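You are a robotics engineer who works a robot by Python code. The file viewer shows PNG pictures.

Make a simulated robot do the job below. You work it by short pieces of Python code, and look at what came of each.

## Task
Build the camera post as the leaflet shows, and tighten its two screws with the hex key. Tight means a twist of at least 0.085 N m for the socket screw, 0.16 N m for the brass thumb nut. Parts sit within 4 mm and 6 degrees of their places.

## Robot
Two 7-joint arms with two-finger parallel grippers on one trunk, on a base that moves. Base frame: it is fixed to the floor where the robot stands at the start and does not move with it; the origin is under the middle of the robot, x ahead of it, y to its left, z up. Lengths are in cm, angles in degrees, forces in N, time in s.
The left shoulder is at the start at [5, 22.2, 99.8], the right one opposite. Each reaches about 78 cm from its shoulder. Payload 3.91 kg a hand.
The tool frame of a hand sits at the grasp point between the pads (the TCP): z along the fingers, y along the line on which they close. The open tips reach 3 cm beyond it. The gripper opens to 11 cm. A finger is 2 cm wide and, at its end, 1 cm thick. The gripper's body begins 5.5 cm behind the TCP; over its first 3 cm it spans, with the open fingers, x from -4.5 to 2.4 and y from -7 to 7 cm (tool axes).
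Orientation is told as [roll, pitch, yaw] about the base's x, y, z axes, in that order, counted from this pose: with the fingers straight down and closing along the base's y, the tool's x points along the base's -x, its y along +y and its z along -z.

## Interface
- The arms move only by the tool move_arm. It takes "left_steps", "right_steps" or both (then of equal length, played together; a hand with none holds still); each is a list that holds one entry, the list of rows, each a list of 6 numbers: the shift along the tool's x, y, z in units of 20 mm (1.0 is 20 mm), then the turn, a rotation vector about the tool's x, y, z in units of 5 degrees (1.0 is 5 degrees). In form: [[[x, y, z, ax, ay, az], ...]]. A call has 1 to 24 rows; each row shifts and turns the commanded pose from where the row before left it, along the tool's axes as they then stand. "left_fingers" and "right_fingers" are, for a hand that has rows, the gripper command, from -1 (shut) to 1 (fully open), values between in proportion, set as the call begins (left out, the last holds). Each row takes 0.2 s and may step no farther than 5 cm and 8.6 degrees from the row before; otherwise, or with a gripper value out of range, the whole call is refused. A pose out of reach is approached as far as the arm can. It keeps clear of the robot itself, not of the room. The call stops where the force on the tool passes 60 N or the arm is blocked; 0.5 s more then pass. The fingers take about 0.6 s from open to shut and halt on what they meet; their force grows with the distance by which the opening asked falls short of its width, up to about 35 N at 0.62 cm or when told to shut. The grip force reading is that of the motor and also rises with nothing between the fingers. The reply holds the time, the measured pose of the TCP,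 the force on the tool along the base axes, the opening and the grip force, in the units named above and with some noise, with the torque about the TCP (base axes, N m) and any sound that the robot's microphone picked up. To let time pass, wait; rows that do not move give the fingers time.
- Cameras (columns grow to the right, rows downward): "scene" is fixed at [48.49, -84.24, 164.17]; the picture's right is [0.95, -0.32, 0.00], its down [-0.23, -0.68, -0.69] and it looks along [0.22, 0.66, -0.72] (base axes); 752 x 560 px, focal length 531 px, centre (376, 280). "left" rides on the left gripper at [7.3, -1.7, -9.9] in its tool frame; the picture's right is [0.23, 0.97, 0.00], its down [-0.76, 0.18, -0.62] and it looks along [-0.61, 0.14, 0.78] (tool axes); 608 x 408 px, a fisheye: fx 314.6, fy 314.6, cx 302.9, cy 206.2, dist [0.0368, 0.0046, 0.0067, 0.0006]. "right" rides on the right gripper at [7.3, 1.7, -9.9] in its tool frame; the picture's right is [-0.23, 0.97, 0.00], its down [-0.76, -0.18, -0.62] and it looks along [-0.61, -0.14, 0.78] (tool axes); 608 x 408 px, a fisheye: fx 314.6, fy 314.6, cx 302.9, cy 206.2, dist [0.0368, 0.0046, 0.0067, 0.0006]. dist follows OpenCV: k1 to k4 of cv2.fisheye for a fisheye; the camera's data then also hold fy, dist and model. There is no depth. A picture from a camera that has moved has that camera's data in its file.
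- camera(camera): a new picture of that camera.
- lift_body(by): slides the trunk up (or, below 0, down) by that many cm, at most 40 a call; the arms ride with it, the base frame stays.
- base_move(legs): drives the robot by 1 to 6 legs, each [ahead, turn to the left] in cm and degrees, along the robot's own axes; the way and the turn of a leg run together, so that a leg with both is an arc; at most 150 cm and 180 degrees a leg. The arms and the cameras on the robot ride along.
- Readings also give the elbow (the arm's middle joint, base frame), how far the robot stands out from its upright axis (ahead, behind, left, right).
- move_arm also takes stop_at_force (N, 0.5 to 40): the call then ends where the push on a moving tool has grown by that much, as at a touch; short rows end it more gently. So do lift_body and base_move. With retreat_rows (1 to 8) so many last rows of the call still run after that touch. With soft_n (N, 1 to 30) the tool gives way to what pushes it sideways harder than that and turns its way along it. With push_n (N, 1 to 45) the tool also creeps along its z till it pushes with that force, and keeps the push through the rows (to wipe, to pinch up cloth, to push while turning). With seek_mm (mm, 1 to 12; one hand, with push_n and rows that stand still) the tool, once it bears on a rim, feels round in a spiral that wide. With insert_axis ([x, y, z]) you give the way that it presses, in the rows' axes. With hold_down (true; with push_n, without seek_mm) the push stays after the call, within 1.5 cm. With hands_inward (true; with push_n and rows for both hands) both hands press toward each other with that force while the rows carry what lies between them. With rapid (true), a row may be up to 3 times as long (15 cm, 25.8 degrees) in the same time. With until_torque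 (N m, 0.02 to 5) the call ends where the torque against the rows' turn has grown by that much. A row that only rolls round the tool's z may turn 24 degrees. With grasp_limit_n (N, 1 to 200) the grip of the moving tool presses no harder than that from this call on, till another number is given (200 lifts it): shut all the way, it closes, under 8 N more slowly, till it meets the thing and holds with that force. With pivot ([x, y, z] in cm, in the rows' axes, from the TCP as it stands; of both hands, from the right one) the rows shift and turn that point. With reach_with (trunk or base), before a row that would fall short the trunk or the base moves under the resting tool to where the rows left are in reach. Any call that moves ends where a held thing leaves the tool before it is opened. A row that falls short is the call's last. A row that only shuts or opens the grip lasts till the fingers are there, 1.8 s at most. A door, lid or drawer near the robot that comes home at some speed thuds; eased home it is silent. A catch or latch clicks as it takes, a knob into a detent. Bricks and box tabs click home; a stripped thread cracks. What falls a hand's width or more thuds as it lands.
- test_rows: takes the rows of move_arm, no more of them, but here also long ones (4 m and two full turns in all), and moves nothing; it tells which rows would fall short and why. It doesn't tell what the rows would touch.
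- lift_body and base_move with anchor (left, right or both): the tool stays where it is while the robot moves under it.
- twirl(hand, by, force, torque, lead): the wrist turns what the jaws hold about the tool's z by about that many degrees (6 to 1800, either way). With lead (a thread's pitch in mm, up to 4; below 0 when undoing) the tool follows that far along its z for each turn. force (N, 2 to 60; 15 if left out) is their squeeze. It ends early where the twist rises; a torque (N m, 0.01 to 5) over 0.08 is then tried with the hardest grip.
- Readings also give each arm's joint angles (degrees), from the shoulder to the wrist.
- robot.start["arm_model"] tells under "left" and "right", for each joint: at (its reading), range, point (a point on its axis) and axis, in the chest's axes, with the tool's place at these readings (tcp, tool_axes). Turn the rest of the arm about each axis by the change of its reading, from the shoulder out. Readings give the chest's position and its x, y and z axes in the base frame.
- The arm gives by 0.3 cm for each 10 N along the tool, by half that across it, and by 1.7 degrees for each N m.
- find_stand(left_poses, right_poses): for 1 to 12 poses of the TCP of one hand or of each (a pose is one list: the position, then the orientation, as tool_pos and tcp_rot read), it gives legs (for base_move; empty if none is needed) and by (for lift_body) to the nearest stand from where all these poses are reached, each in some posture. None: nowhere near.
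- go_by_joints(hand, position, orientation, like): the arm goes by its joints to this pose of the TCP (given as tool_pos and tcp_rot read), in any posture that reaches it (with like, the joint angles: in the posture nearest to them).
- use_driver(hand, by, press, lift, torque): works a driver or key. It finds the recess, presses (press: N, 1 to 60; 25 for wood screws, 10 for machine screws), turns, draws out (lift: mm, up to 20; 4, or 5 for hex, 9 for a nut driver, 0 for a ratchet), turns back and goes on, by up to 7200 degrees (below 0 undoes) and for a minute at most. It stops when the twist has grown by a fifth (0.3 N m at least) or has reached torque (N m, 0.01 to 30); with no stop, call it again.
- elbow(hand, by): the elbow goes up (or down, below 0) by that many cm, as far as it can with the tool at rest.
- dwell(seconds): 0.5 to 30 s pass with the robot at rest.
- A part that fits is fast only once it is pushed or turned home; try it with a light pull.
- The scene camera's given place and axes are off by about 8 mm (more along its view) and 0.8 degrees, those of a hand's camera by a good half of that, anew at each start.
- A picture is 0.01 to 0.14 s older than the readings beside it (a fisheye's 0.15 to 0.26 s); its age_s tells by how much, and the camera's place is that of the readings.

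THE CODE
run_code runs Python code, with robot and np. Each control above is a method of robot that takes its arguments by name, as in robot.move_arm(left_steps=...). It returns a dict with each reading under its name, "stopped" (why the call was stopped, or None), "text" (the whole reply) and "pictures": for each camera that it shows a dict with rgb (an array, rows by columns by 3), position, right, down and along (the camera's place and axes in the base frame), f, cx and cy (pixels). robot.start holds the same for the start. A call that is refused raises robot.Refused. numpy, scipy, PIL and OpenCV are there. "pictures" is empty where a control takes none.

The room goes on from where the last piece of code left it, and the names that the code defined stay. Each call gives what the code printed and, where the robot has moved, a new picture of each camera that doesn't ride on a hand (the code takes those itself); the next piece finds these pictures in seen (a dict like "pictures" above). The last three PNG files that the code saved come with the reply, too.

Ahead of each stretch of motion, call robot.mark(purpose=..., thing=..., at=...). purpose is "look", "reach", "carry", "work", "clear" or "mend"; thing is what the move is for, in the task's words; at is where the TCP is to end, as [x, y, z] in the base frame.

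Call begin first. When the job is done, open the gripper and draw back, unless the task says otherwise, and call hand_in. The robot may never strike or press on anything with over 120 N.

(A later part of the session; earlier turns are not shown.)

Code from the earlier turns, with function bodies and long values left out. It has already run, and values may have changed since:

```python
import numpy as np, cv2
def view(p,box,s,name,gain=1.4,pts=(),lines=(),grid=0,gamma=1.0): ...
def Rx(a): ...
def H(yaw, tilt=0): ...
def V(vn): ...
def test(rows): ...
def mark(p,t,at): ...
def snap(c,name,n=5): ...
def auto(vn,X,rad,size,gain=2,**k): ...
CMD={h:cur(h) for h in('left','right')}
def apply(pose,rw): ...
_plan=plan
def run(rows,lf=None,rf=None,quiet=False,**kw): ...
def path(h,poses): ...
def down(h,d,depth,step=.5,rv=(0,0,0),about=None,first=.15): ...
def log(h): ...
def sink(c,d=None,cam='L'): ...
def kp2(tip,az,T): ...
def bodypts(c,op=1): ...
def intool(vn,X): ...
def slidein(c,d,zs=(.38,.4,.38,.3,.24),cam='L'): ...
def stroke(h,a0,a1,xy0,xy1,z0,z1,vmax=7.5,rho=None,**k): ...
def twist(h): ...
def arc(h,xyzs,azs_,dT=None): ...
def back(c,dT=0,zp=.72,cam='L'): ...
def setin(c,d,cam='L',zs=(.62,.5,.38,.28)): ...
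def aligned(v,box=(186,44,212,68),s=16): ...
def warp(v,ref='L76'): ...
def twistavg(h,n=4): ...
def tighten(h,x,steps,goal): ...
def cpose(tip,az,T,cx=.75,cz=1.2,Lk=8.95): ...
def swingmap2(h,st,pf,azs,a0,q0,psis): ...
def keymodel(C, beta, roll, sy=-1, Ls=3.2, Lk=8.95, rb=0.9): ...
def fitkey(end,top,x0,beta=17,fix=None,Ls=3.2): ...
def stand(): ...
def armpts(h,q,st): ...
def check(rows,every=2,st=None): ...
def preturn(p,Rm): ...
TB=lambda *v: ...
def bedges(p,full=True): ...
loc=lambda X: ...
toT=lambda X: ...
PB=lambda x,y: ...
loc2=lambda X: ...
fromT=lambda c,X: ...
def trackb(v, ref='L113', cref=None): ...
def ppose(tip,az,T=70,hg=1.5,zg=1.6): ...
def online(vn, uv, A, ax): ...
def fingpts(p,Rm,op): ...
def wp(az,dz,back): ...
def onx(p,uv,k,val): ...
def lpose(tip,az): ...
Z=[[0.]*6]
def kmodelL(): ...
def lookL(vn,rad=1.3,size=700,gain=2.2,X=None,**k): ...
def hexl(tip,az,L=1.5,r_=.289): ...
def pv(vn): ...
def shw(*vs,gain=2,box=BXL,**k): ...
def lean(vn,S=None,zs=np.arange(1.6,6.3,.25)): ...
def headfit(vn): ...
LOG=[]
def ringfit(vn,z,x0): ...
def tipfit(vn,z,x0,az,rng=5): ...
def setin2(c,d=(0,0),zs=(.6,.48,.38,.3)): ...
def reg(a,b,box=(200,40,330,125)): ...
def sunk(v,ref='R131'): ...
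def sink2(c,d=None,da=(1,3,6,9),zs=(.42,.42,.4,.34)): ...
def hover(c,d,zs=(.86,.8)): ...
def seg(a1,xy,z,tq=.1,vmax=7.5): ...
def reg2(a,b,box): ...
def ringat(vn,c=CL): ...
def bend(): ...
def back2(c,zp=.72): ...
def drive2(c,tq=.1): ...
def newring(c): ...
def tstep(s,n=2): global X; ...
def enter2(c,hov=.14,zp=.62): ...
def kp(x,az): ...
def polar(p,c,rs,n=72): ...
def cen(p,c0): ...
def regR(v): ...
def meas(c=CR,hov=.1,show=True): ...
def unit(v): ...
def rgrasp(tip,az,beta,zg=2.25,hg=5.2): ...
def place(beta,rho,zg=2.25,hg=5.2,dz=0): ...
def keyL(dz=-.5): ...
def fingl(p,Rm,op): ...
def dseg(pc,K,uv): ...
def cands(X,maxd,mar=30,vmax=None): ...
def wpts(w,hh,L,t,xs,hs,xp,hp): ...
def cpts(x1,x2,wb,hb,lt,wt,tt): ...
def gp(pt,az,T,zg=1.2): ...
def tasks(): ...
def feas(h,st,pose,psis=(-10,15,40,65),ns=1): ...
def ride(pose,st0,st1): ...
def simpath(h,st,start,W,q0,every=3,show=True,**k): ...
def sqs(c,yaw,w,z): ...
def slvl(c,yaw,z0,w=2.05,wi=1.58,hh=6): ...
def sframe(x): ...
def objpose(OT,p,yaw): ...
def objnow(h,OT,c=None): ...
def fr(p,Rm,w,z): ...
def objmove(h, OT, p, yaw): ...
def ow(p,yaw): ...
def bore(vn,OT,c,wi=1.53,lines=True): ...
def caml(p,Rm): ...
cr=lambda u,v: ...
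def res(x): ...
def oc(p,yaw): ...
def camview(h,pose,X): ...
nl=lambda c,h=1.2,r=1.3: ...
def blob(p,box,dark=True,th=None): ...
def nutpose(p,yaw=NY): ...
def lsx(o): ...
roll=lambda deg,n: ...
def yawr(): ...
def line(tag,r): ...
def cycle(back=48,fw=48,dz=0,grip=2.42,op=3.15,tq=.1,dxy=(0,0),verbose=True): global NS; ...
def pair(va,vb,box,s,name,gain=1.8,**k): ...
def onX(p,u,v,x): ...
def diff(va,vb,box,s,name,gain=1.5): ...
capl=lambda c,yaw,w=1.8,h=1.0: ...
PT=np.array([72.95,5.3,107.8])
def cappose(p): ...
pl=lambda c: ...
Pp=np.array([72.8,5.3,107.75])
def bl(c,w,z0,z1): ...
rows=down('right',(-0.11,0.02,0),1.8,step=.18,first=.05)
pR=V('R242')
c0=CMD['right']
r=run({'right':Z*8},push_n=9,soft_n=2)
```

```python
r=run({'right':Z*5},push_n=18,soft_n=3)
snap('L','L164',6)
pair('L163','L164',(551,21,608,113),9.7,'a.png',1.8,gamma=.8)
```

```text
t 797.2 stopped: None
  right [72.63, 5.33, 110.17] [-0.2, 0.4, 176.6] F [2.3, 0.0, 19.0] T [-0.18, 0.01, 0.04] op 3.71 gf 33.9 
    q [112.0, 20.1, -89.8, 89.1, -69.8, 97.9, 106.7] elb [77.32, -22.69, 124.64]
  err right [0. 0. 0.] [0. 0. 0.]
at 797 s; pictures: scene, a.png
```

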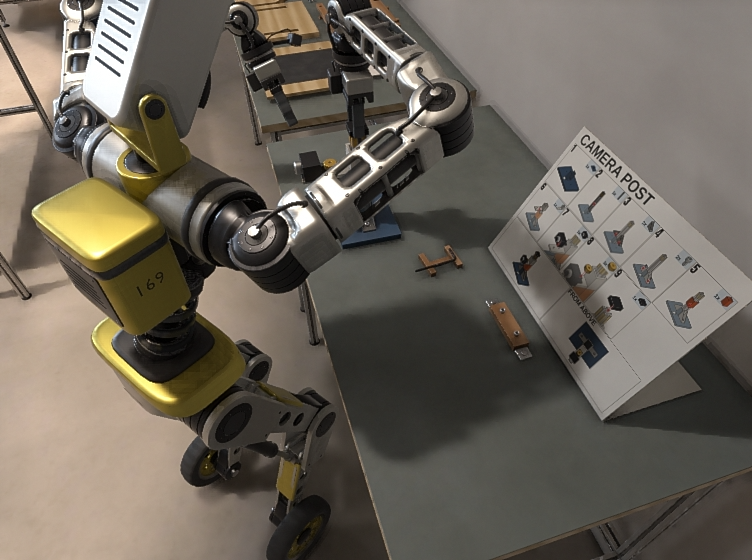

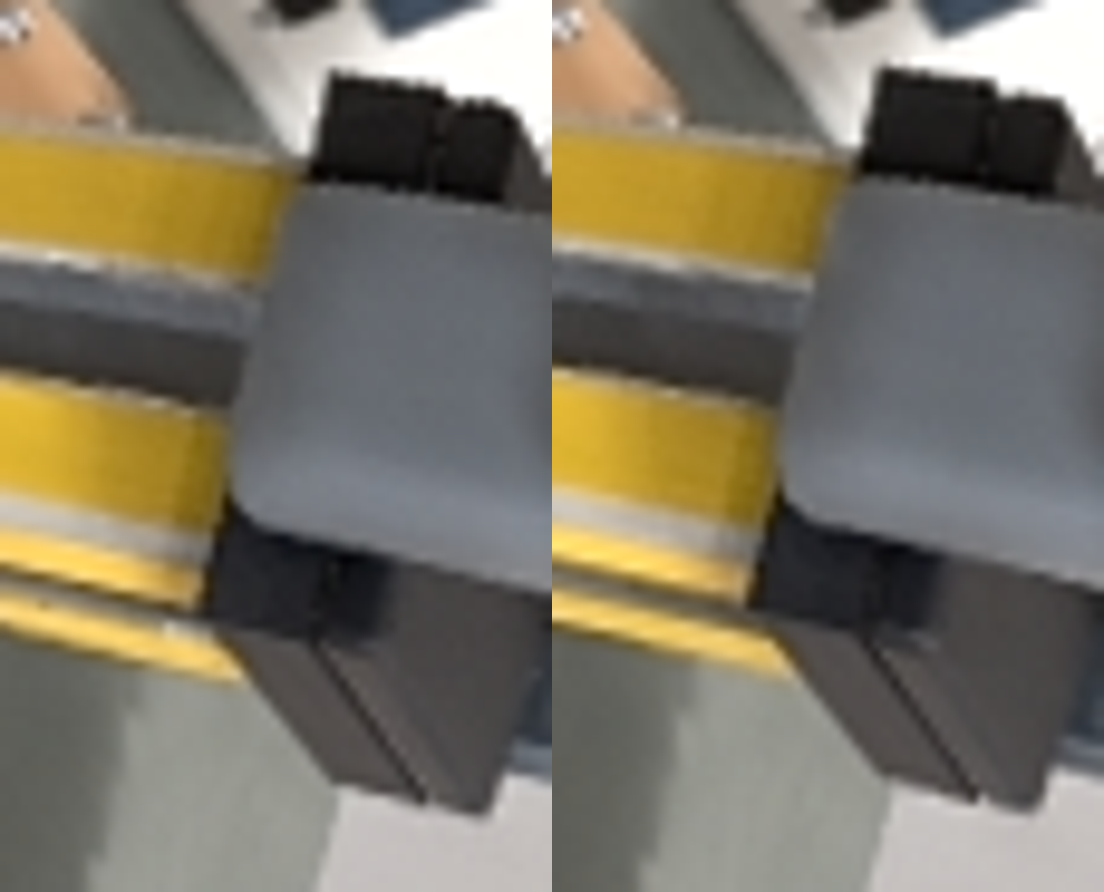

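```python
c0=CMD['right']
w=[(c0[0]+[0,0,.5],c0[1]),(c0[0]+[0,0,.5],c0[1])]
rowsA=path('right',w)
RP=(np.array([73.0,-19.0,110.0]),Rx(18)@H(180,0))
rowsB=_plan(right=[(c0[0]+[0,0,4.2],c0[1]),(np.array([72.7,-1.0,115.0]),Rx(4)@H(177,0)),RP],start={'right':w[-1]},vs=3.5)
rows={'right':rowsA['right']+rowsB['right']}
print(camview('right',RP,(71,5.3,97)))
r=test(rows); assert 'every row is in reach' in r['text']
q=c0
for rw in rows['right']:
    q=apply(q,[rw]); print(q[0])
```

```text
(array([141., 138.]), array([ 80.3 , -23.68, 118.89]), 'az', np.float64(-72.0), 'el', np.float64(36.0), 'd', np.float64(37.5))
{'right': 12} every row is in reach
[ 72.63   5.33 110.67]
[ 72.63   5.33 110.67]
[ 72.63   5.33 112.64]
[ 72.65   3.88 114.75]
[ 72.68   0.61 114.97]
[ 72.72  -2.67 114.96]
[ 72.77  -5.94 114.64]
[ 72.82  -9.16 114.01]
[ 72.87 -12.3  113.08]
[ 72.93 -15.35 111.87]
[ 72.97 -17.71 110.71]
[ 73. -19. 110.]
at 797 s; pictures: scene
```

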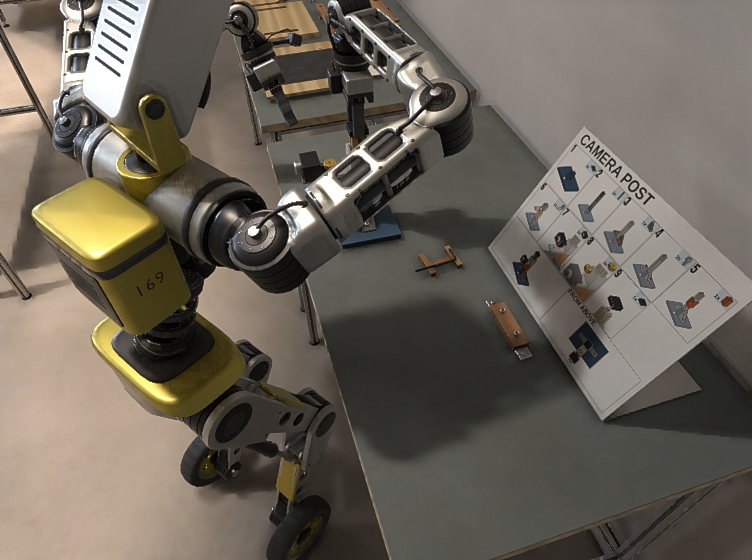

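```python
mark('clear','cap',RP[0])
r=run(rows,rf=7.0)
snap('R','R245',6); snap('L','L165',6); snap('S','S232',6)
view(V('R245'),(0,0,330,330),3,'a.png',1.5)
view(V('L165'),(280,0,608,240),3.3,'b.png',1.4)
view(V('S232'),(270,100,560,380),3.6,'c.png',1.4)
```

```text
t 800.1 stopped: None
  right [72.86, -19.28, 109.41] [-17.7, -0.1, -180.0] F [-0.7, 0.0, 0.3] T [-0.03, -0.01, -0.01] op 7.01 gf 0.1 
    q [109.8, 81.9, -77.0, 133.4, -64.1, 93.3, 89.6] elb [70.91, -51.58, 116.22]
  > heard: snap
  err right [-0.14 -0.28 -0.59] [-0.3  0.1  0. ]
at 800 s; pictures: scene, a.png, b.png, c.png
```

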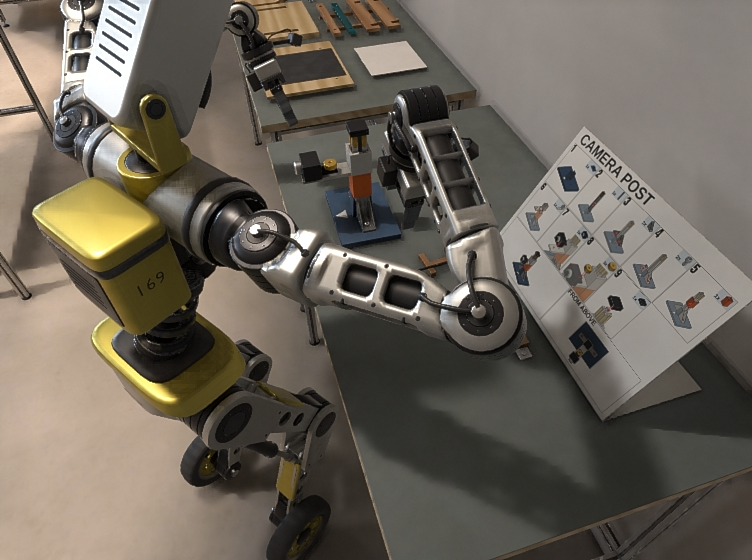

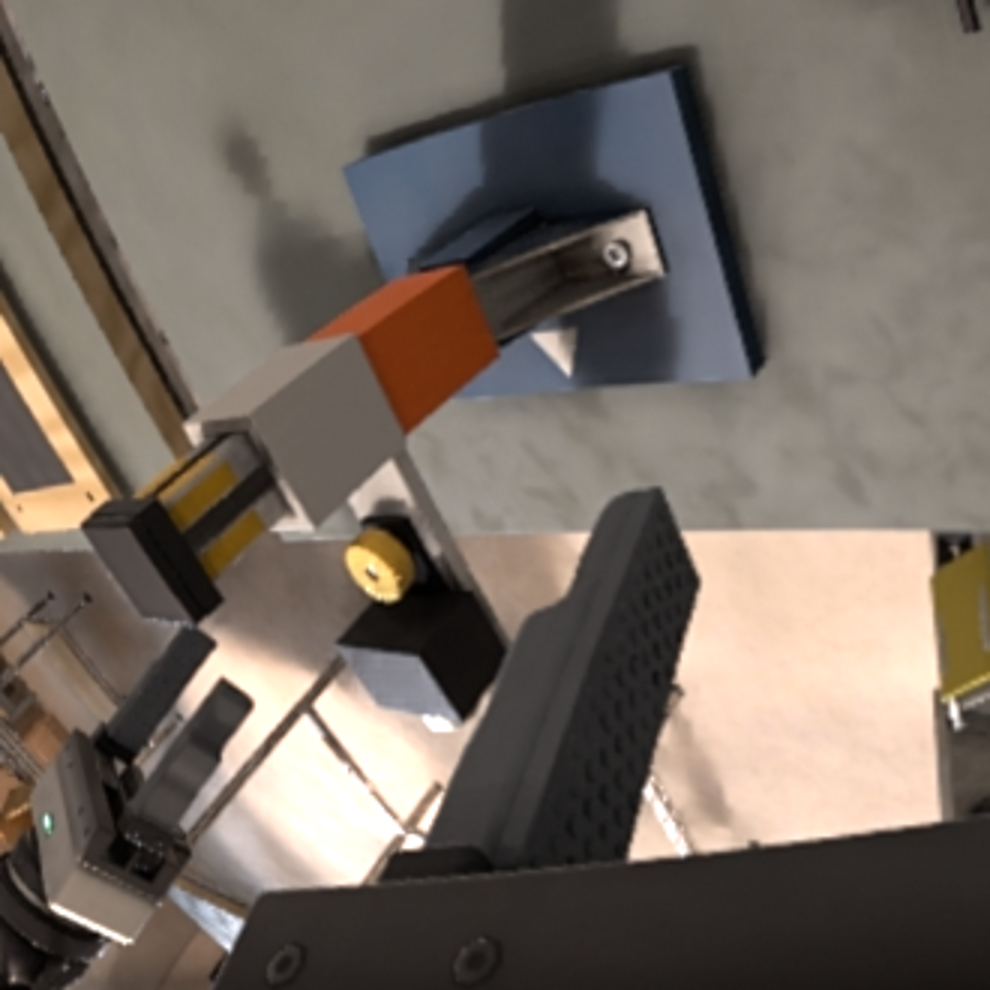

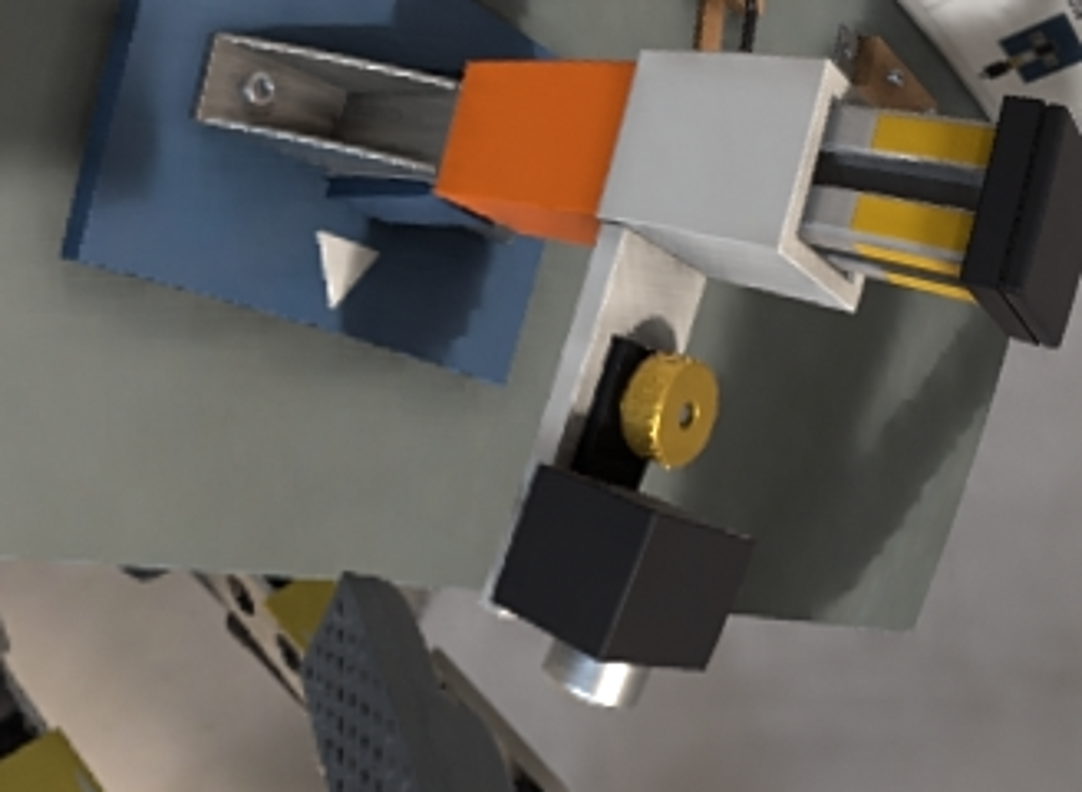

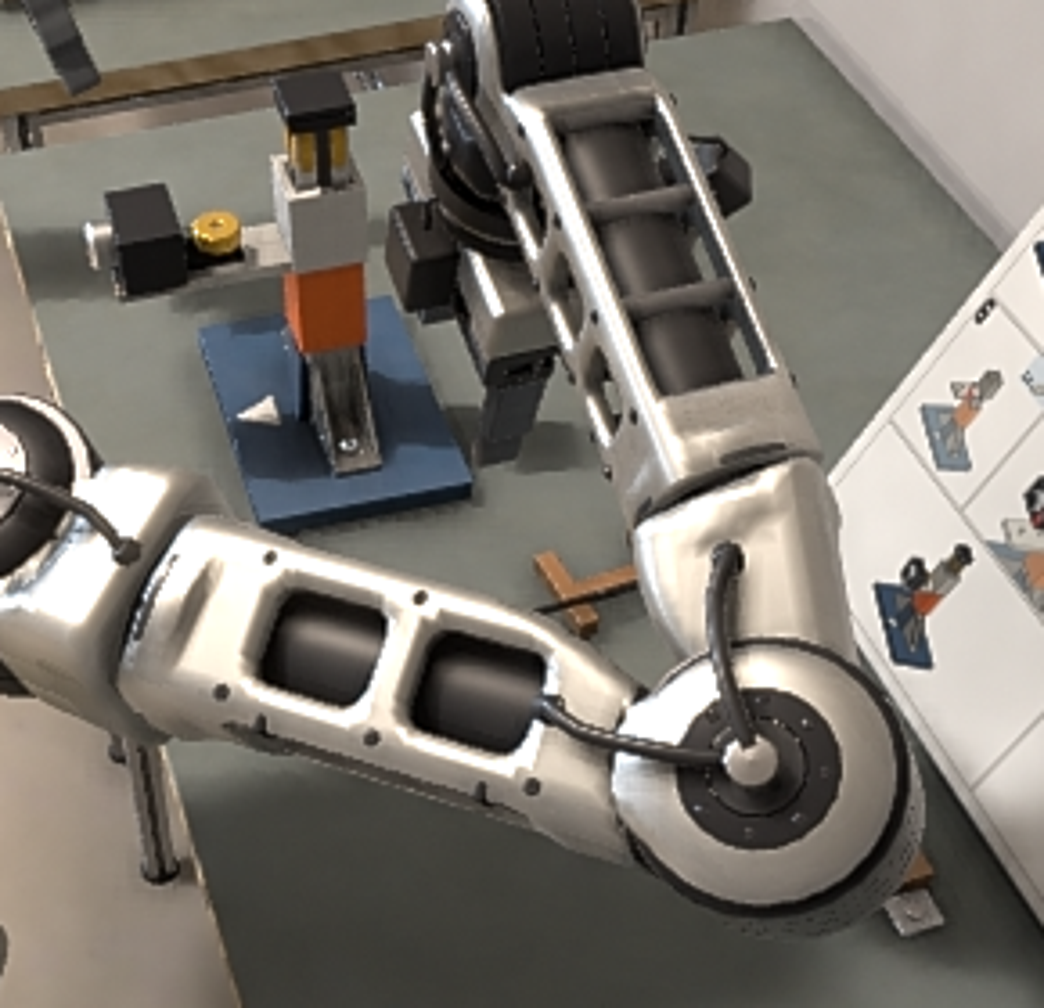

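```python
print(r['text'])
diff('L164','L165',(280,0,608,230),3.5,'a.png',1.8)
diff('L158','L165',(280,0,608,230),3.5,'b.png',1.8)
auto('L165',PT,3.5,900,gain=1.8,gamma=.8,say=True,lines=bl(Pp,1.5,-4.4,0)+bl(Pp,1.86,-.85,.4)).save('c.png')
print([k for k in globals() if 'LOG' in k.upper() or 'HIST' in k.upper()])
```

```text
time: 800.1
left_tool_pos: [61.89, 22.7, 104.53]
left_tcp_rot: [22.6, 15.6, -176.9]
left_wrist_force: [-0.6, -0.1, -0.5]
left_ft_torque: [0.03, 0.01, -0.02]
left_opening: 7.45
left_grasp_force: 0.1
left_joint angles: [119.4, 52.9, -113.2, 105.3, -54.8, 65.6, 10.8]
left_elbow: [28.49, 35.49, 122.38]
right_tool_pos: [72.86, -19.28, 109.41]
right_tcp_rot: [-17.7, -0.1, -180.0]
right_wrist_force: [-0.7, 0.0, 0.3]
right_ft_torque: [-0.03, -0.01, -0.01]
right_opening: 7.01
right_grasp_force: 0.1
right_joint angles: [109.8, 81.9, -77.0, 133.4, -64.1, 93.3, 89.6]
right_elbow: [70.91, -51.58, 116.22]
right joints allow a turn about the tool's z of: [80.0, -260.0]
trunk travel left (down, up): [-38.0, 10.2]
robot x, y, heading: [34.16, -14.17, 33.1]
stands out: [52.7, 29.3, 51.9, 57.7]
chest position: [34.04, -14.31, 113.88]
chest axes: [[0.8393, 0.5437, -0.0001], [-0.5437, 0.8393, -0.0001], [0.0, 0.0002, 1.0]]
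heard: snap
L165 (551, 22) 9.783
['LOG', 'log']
at 800 s; pictures: a.png, b.png, c.png
```

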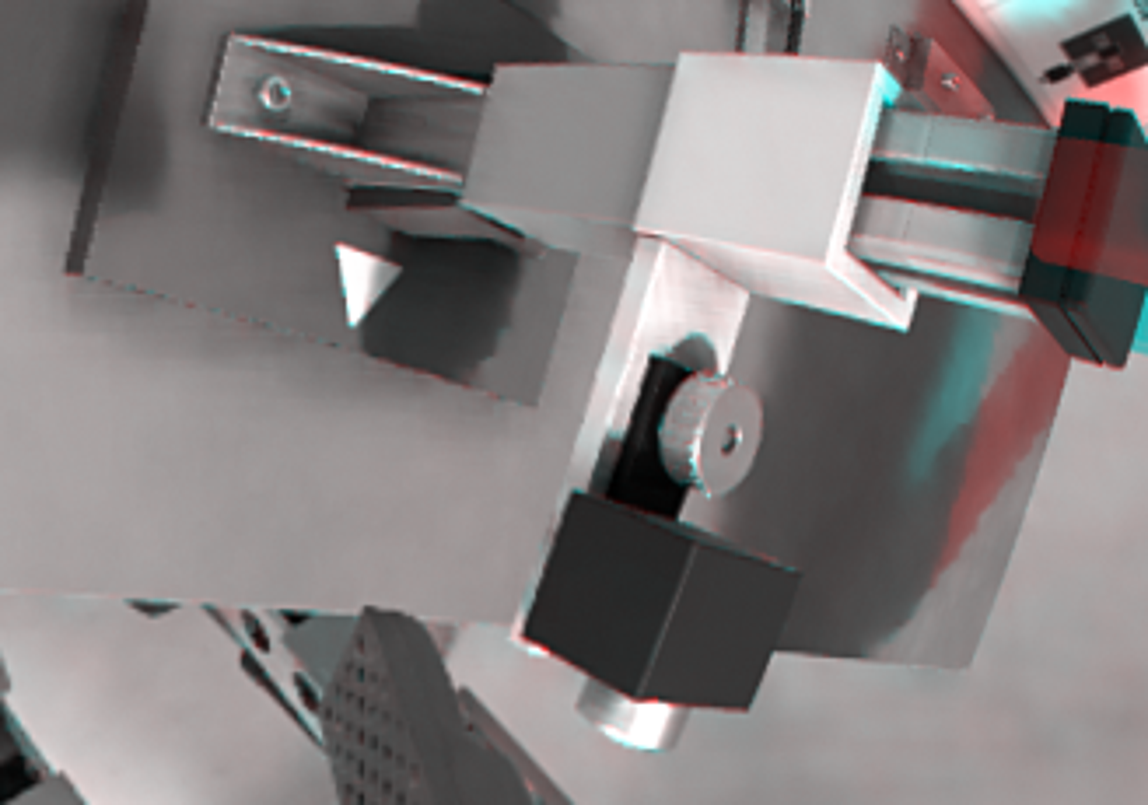

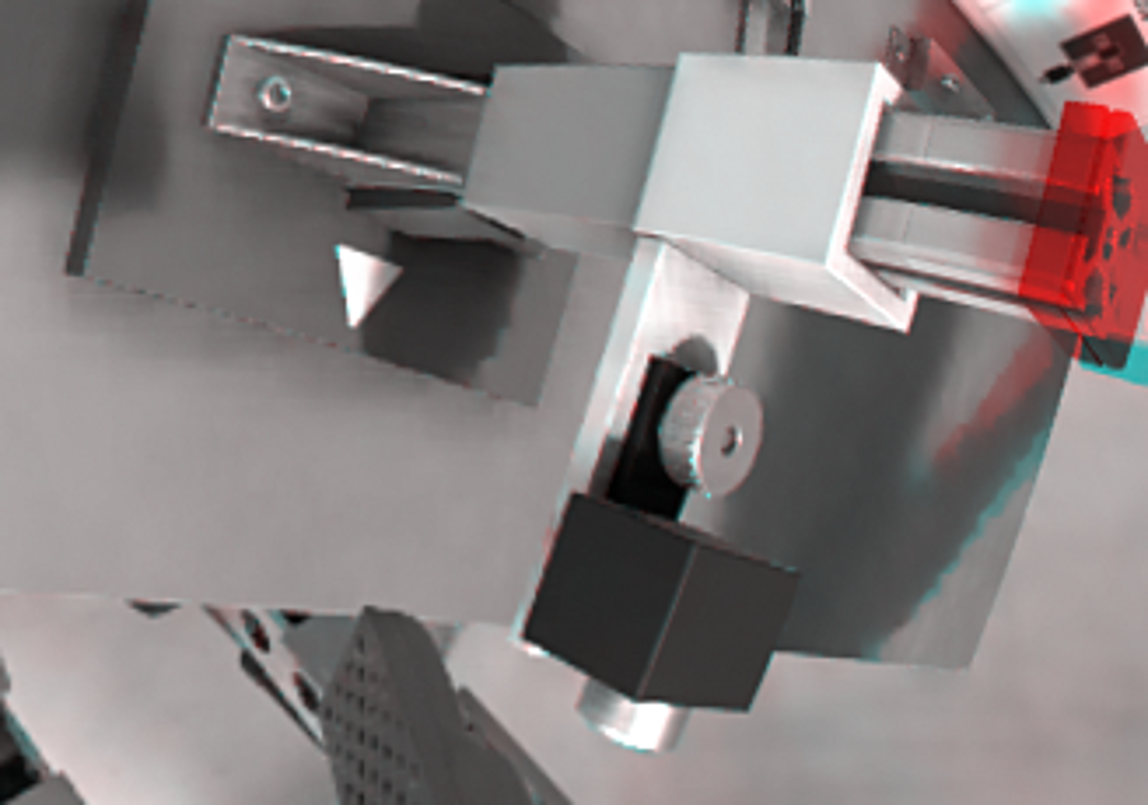

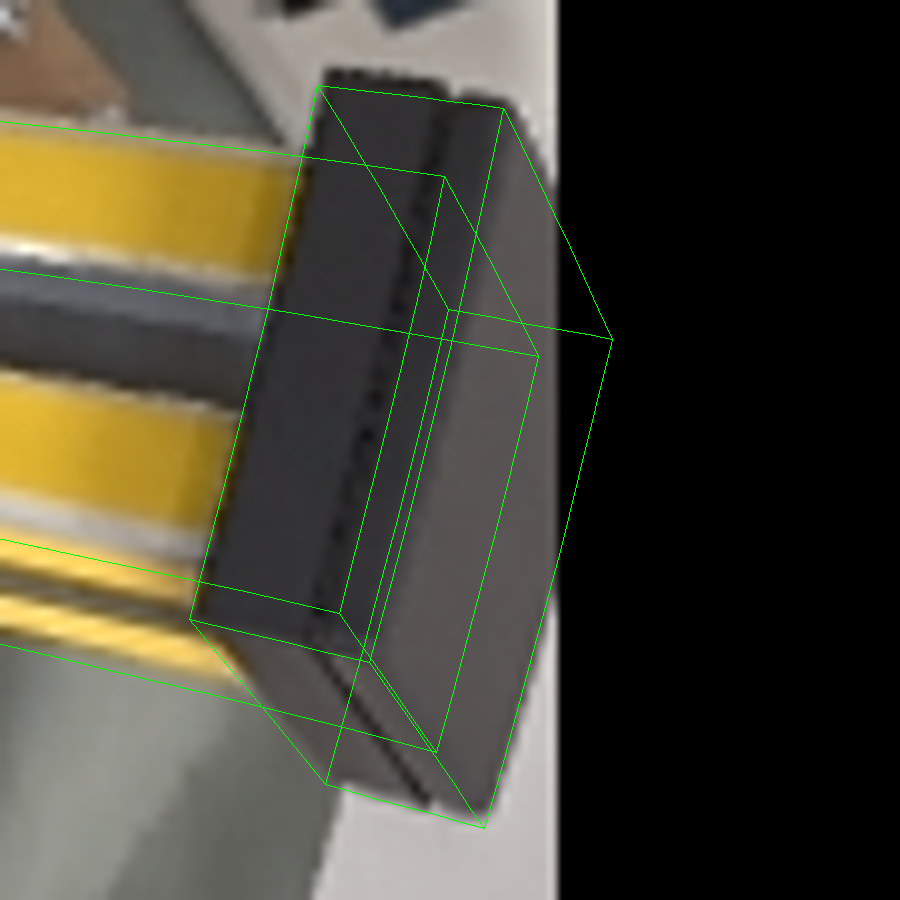

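```python
print(type(LOG),type(log))
try: print(len(LOG),str(LOG)[:600])
except Exception as e: print(e)
try: print(str(log)[:600])
except Exception as e: print(e)
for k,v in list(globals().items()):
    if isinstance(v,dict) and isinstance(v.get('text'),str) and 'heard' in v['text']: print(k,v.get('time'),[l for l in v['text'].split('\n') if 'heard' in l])
pair('S0','S229',(260,90,752,440),1.4,'a.png',1.3)
pair('S0','S229',(400,220,560,380),4.2,'b.png',1.5)
```

```text
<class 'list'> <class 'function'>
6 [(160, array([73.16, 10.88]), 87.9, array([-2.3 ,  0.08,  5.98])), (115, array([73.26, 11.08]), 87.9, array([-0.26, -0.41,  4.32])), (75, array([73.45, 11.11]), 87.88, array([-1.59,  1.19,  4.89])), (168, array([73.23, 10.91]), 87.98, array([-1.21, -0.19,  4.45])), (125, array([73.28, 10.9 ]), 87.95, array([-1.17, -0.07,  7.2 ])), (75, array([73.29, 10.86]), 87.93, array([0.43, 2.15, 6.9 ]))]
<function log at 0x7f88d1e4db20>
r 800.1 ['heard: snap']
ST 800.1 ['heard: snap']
at 800 s; pictures: a.png, b.png
```

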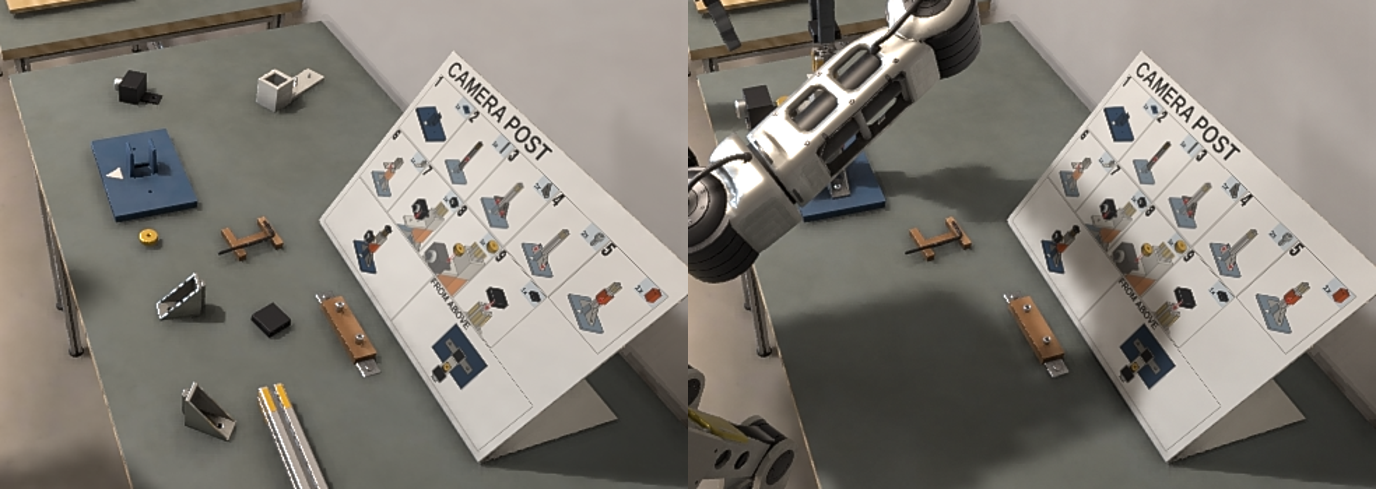

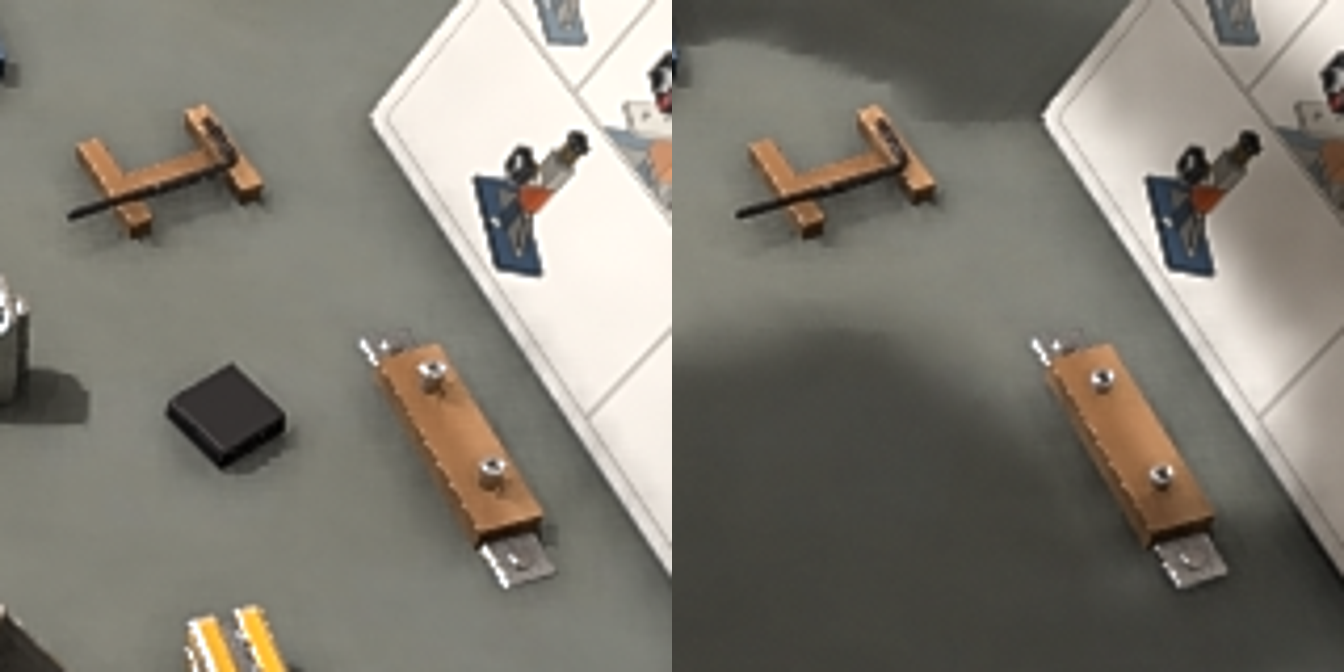

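Request:
hand_in()

```text
Handed in.
```

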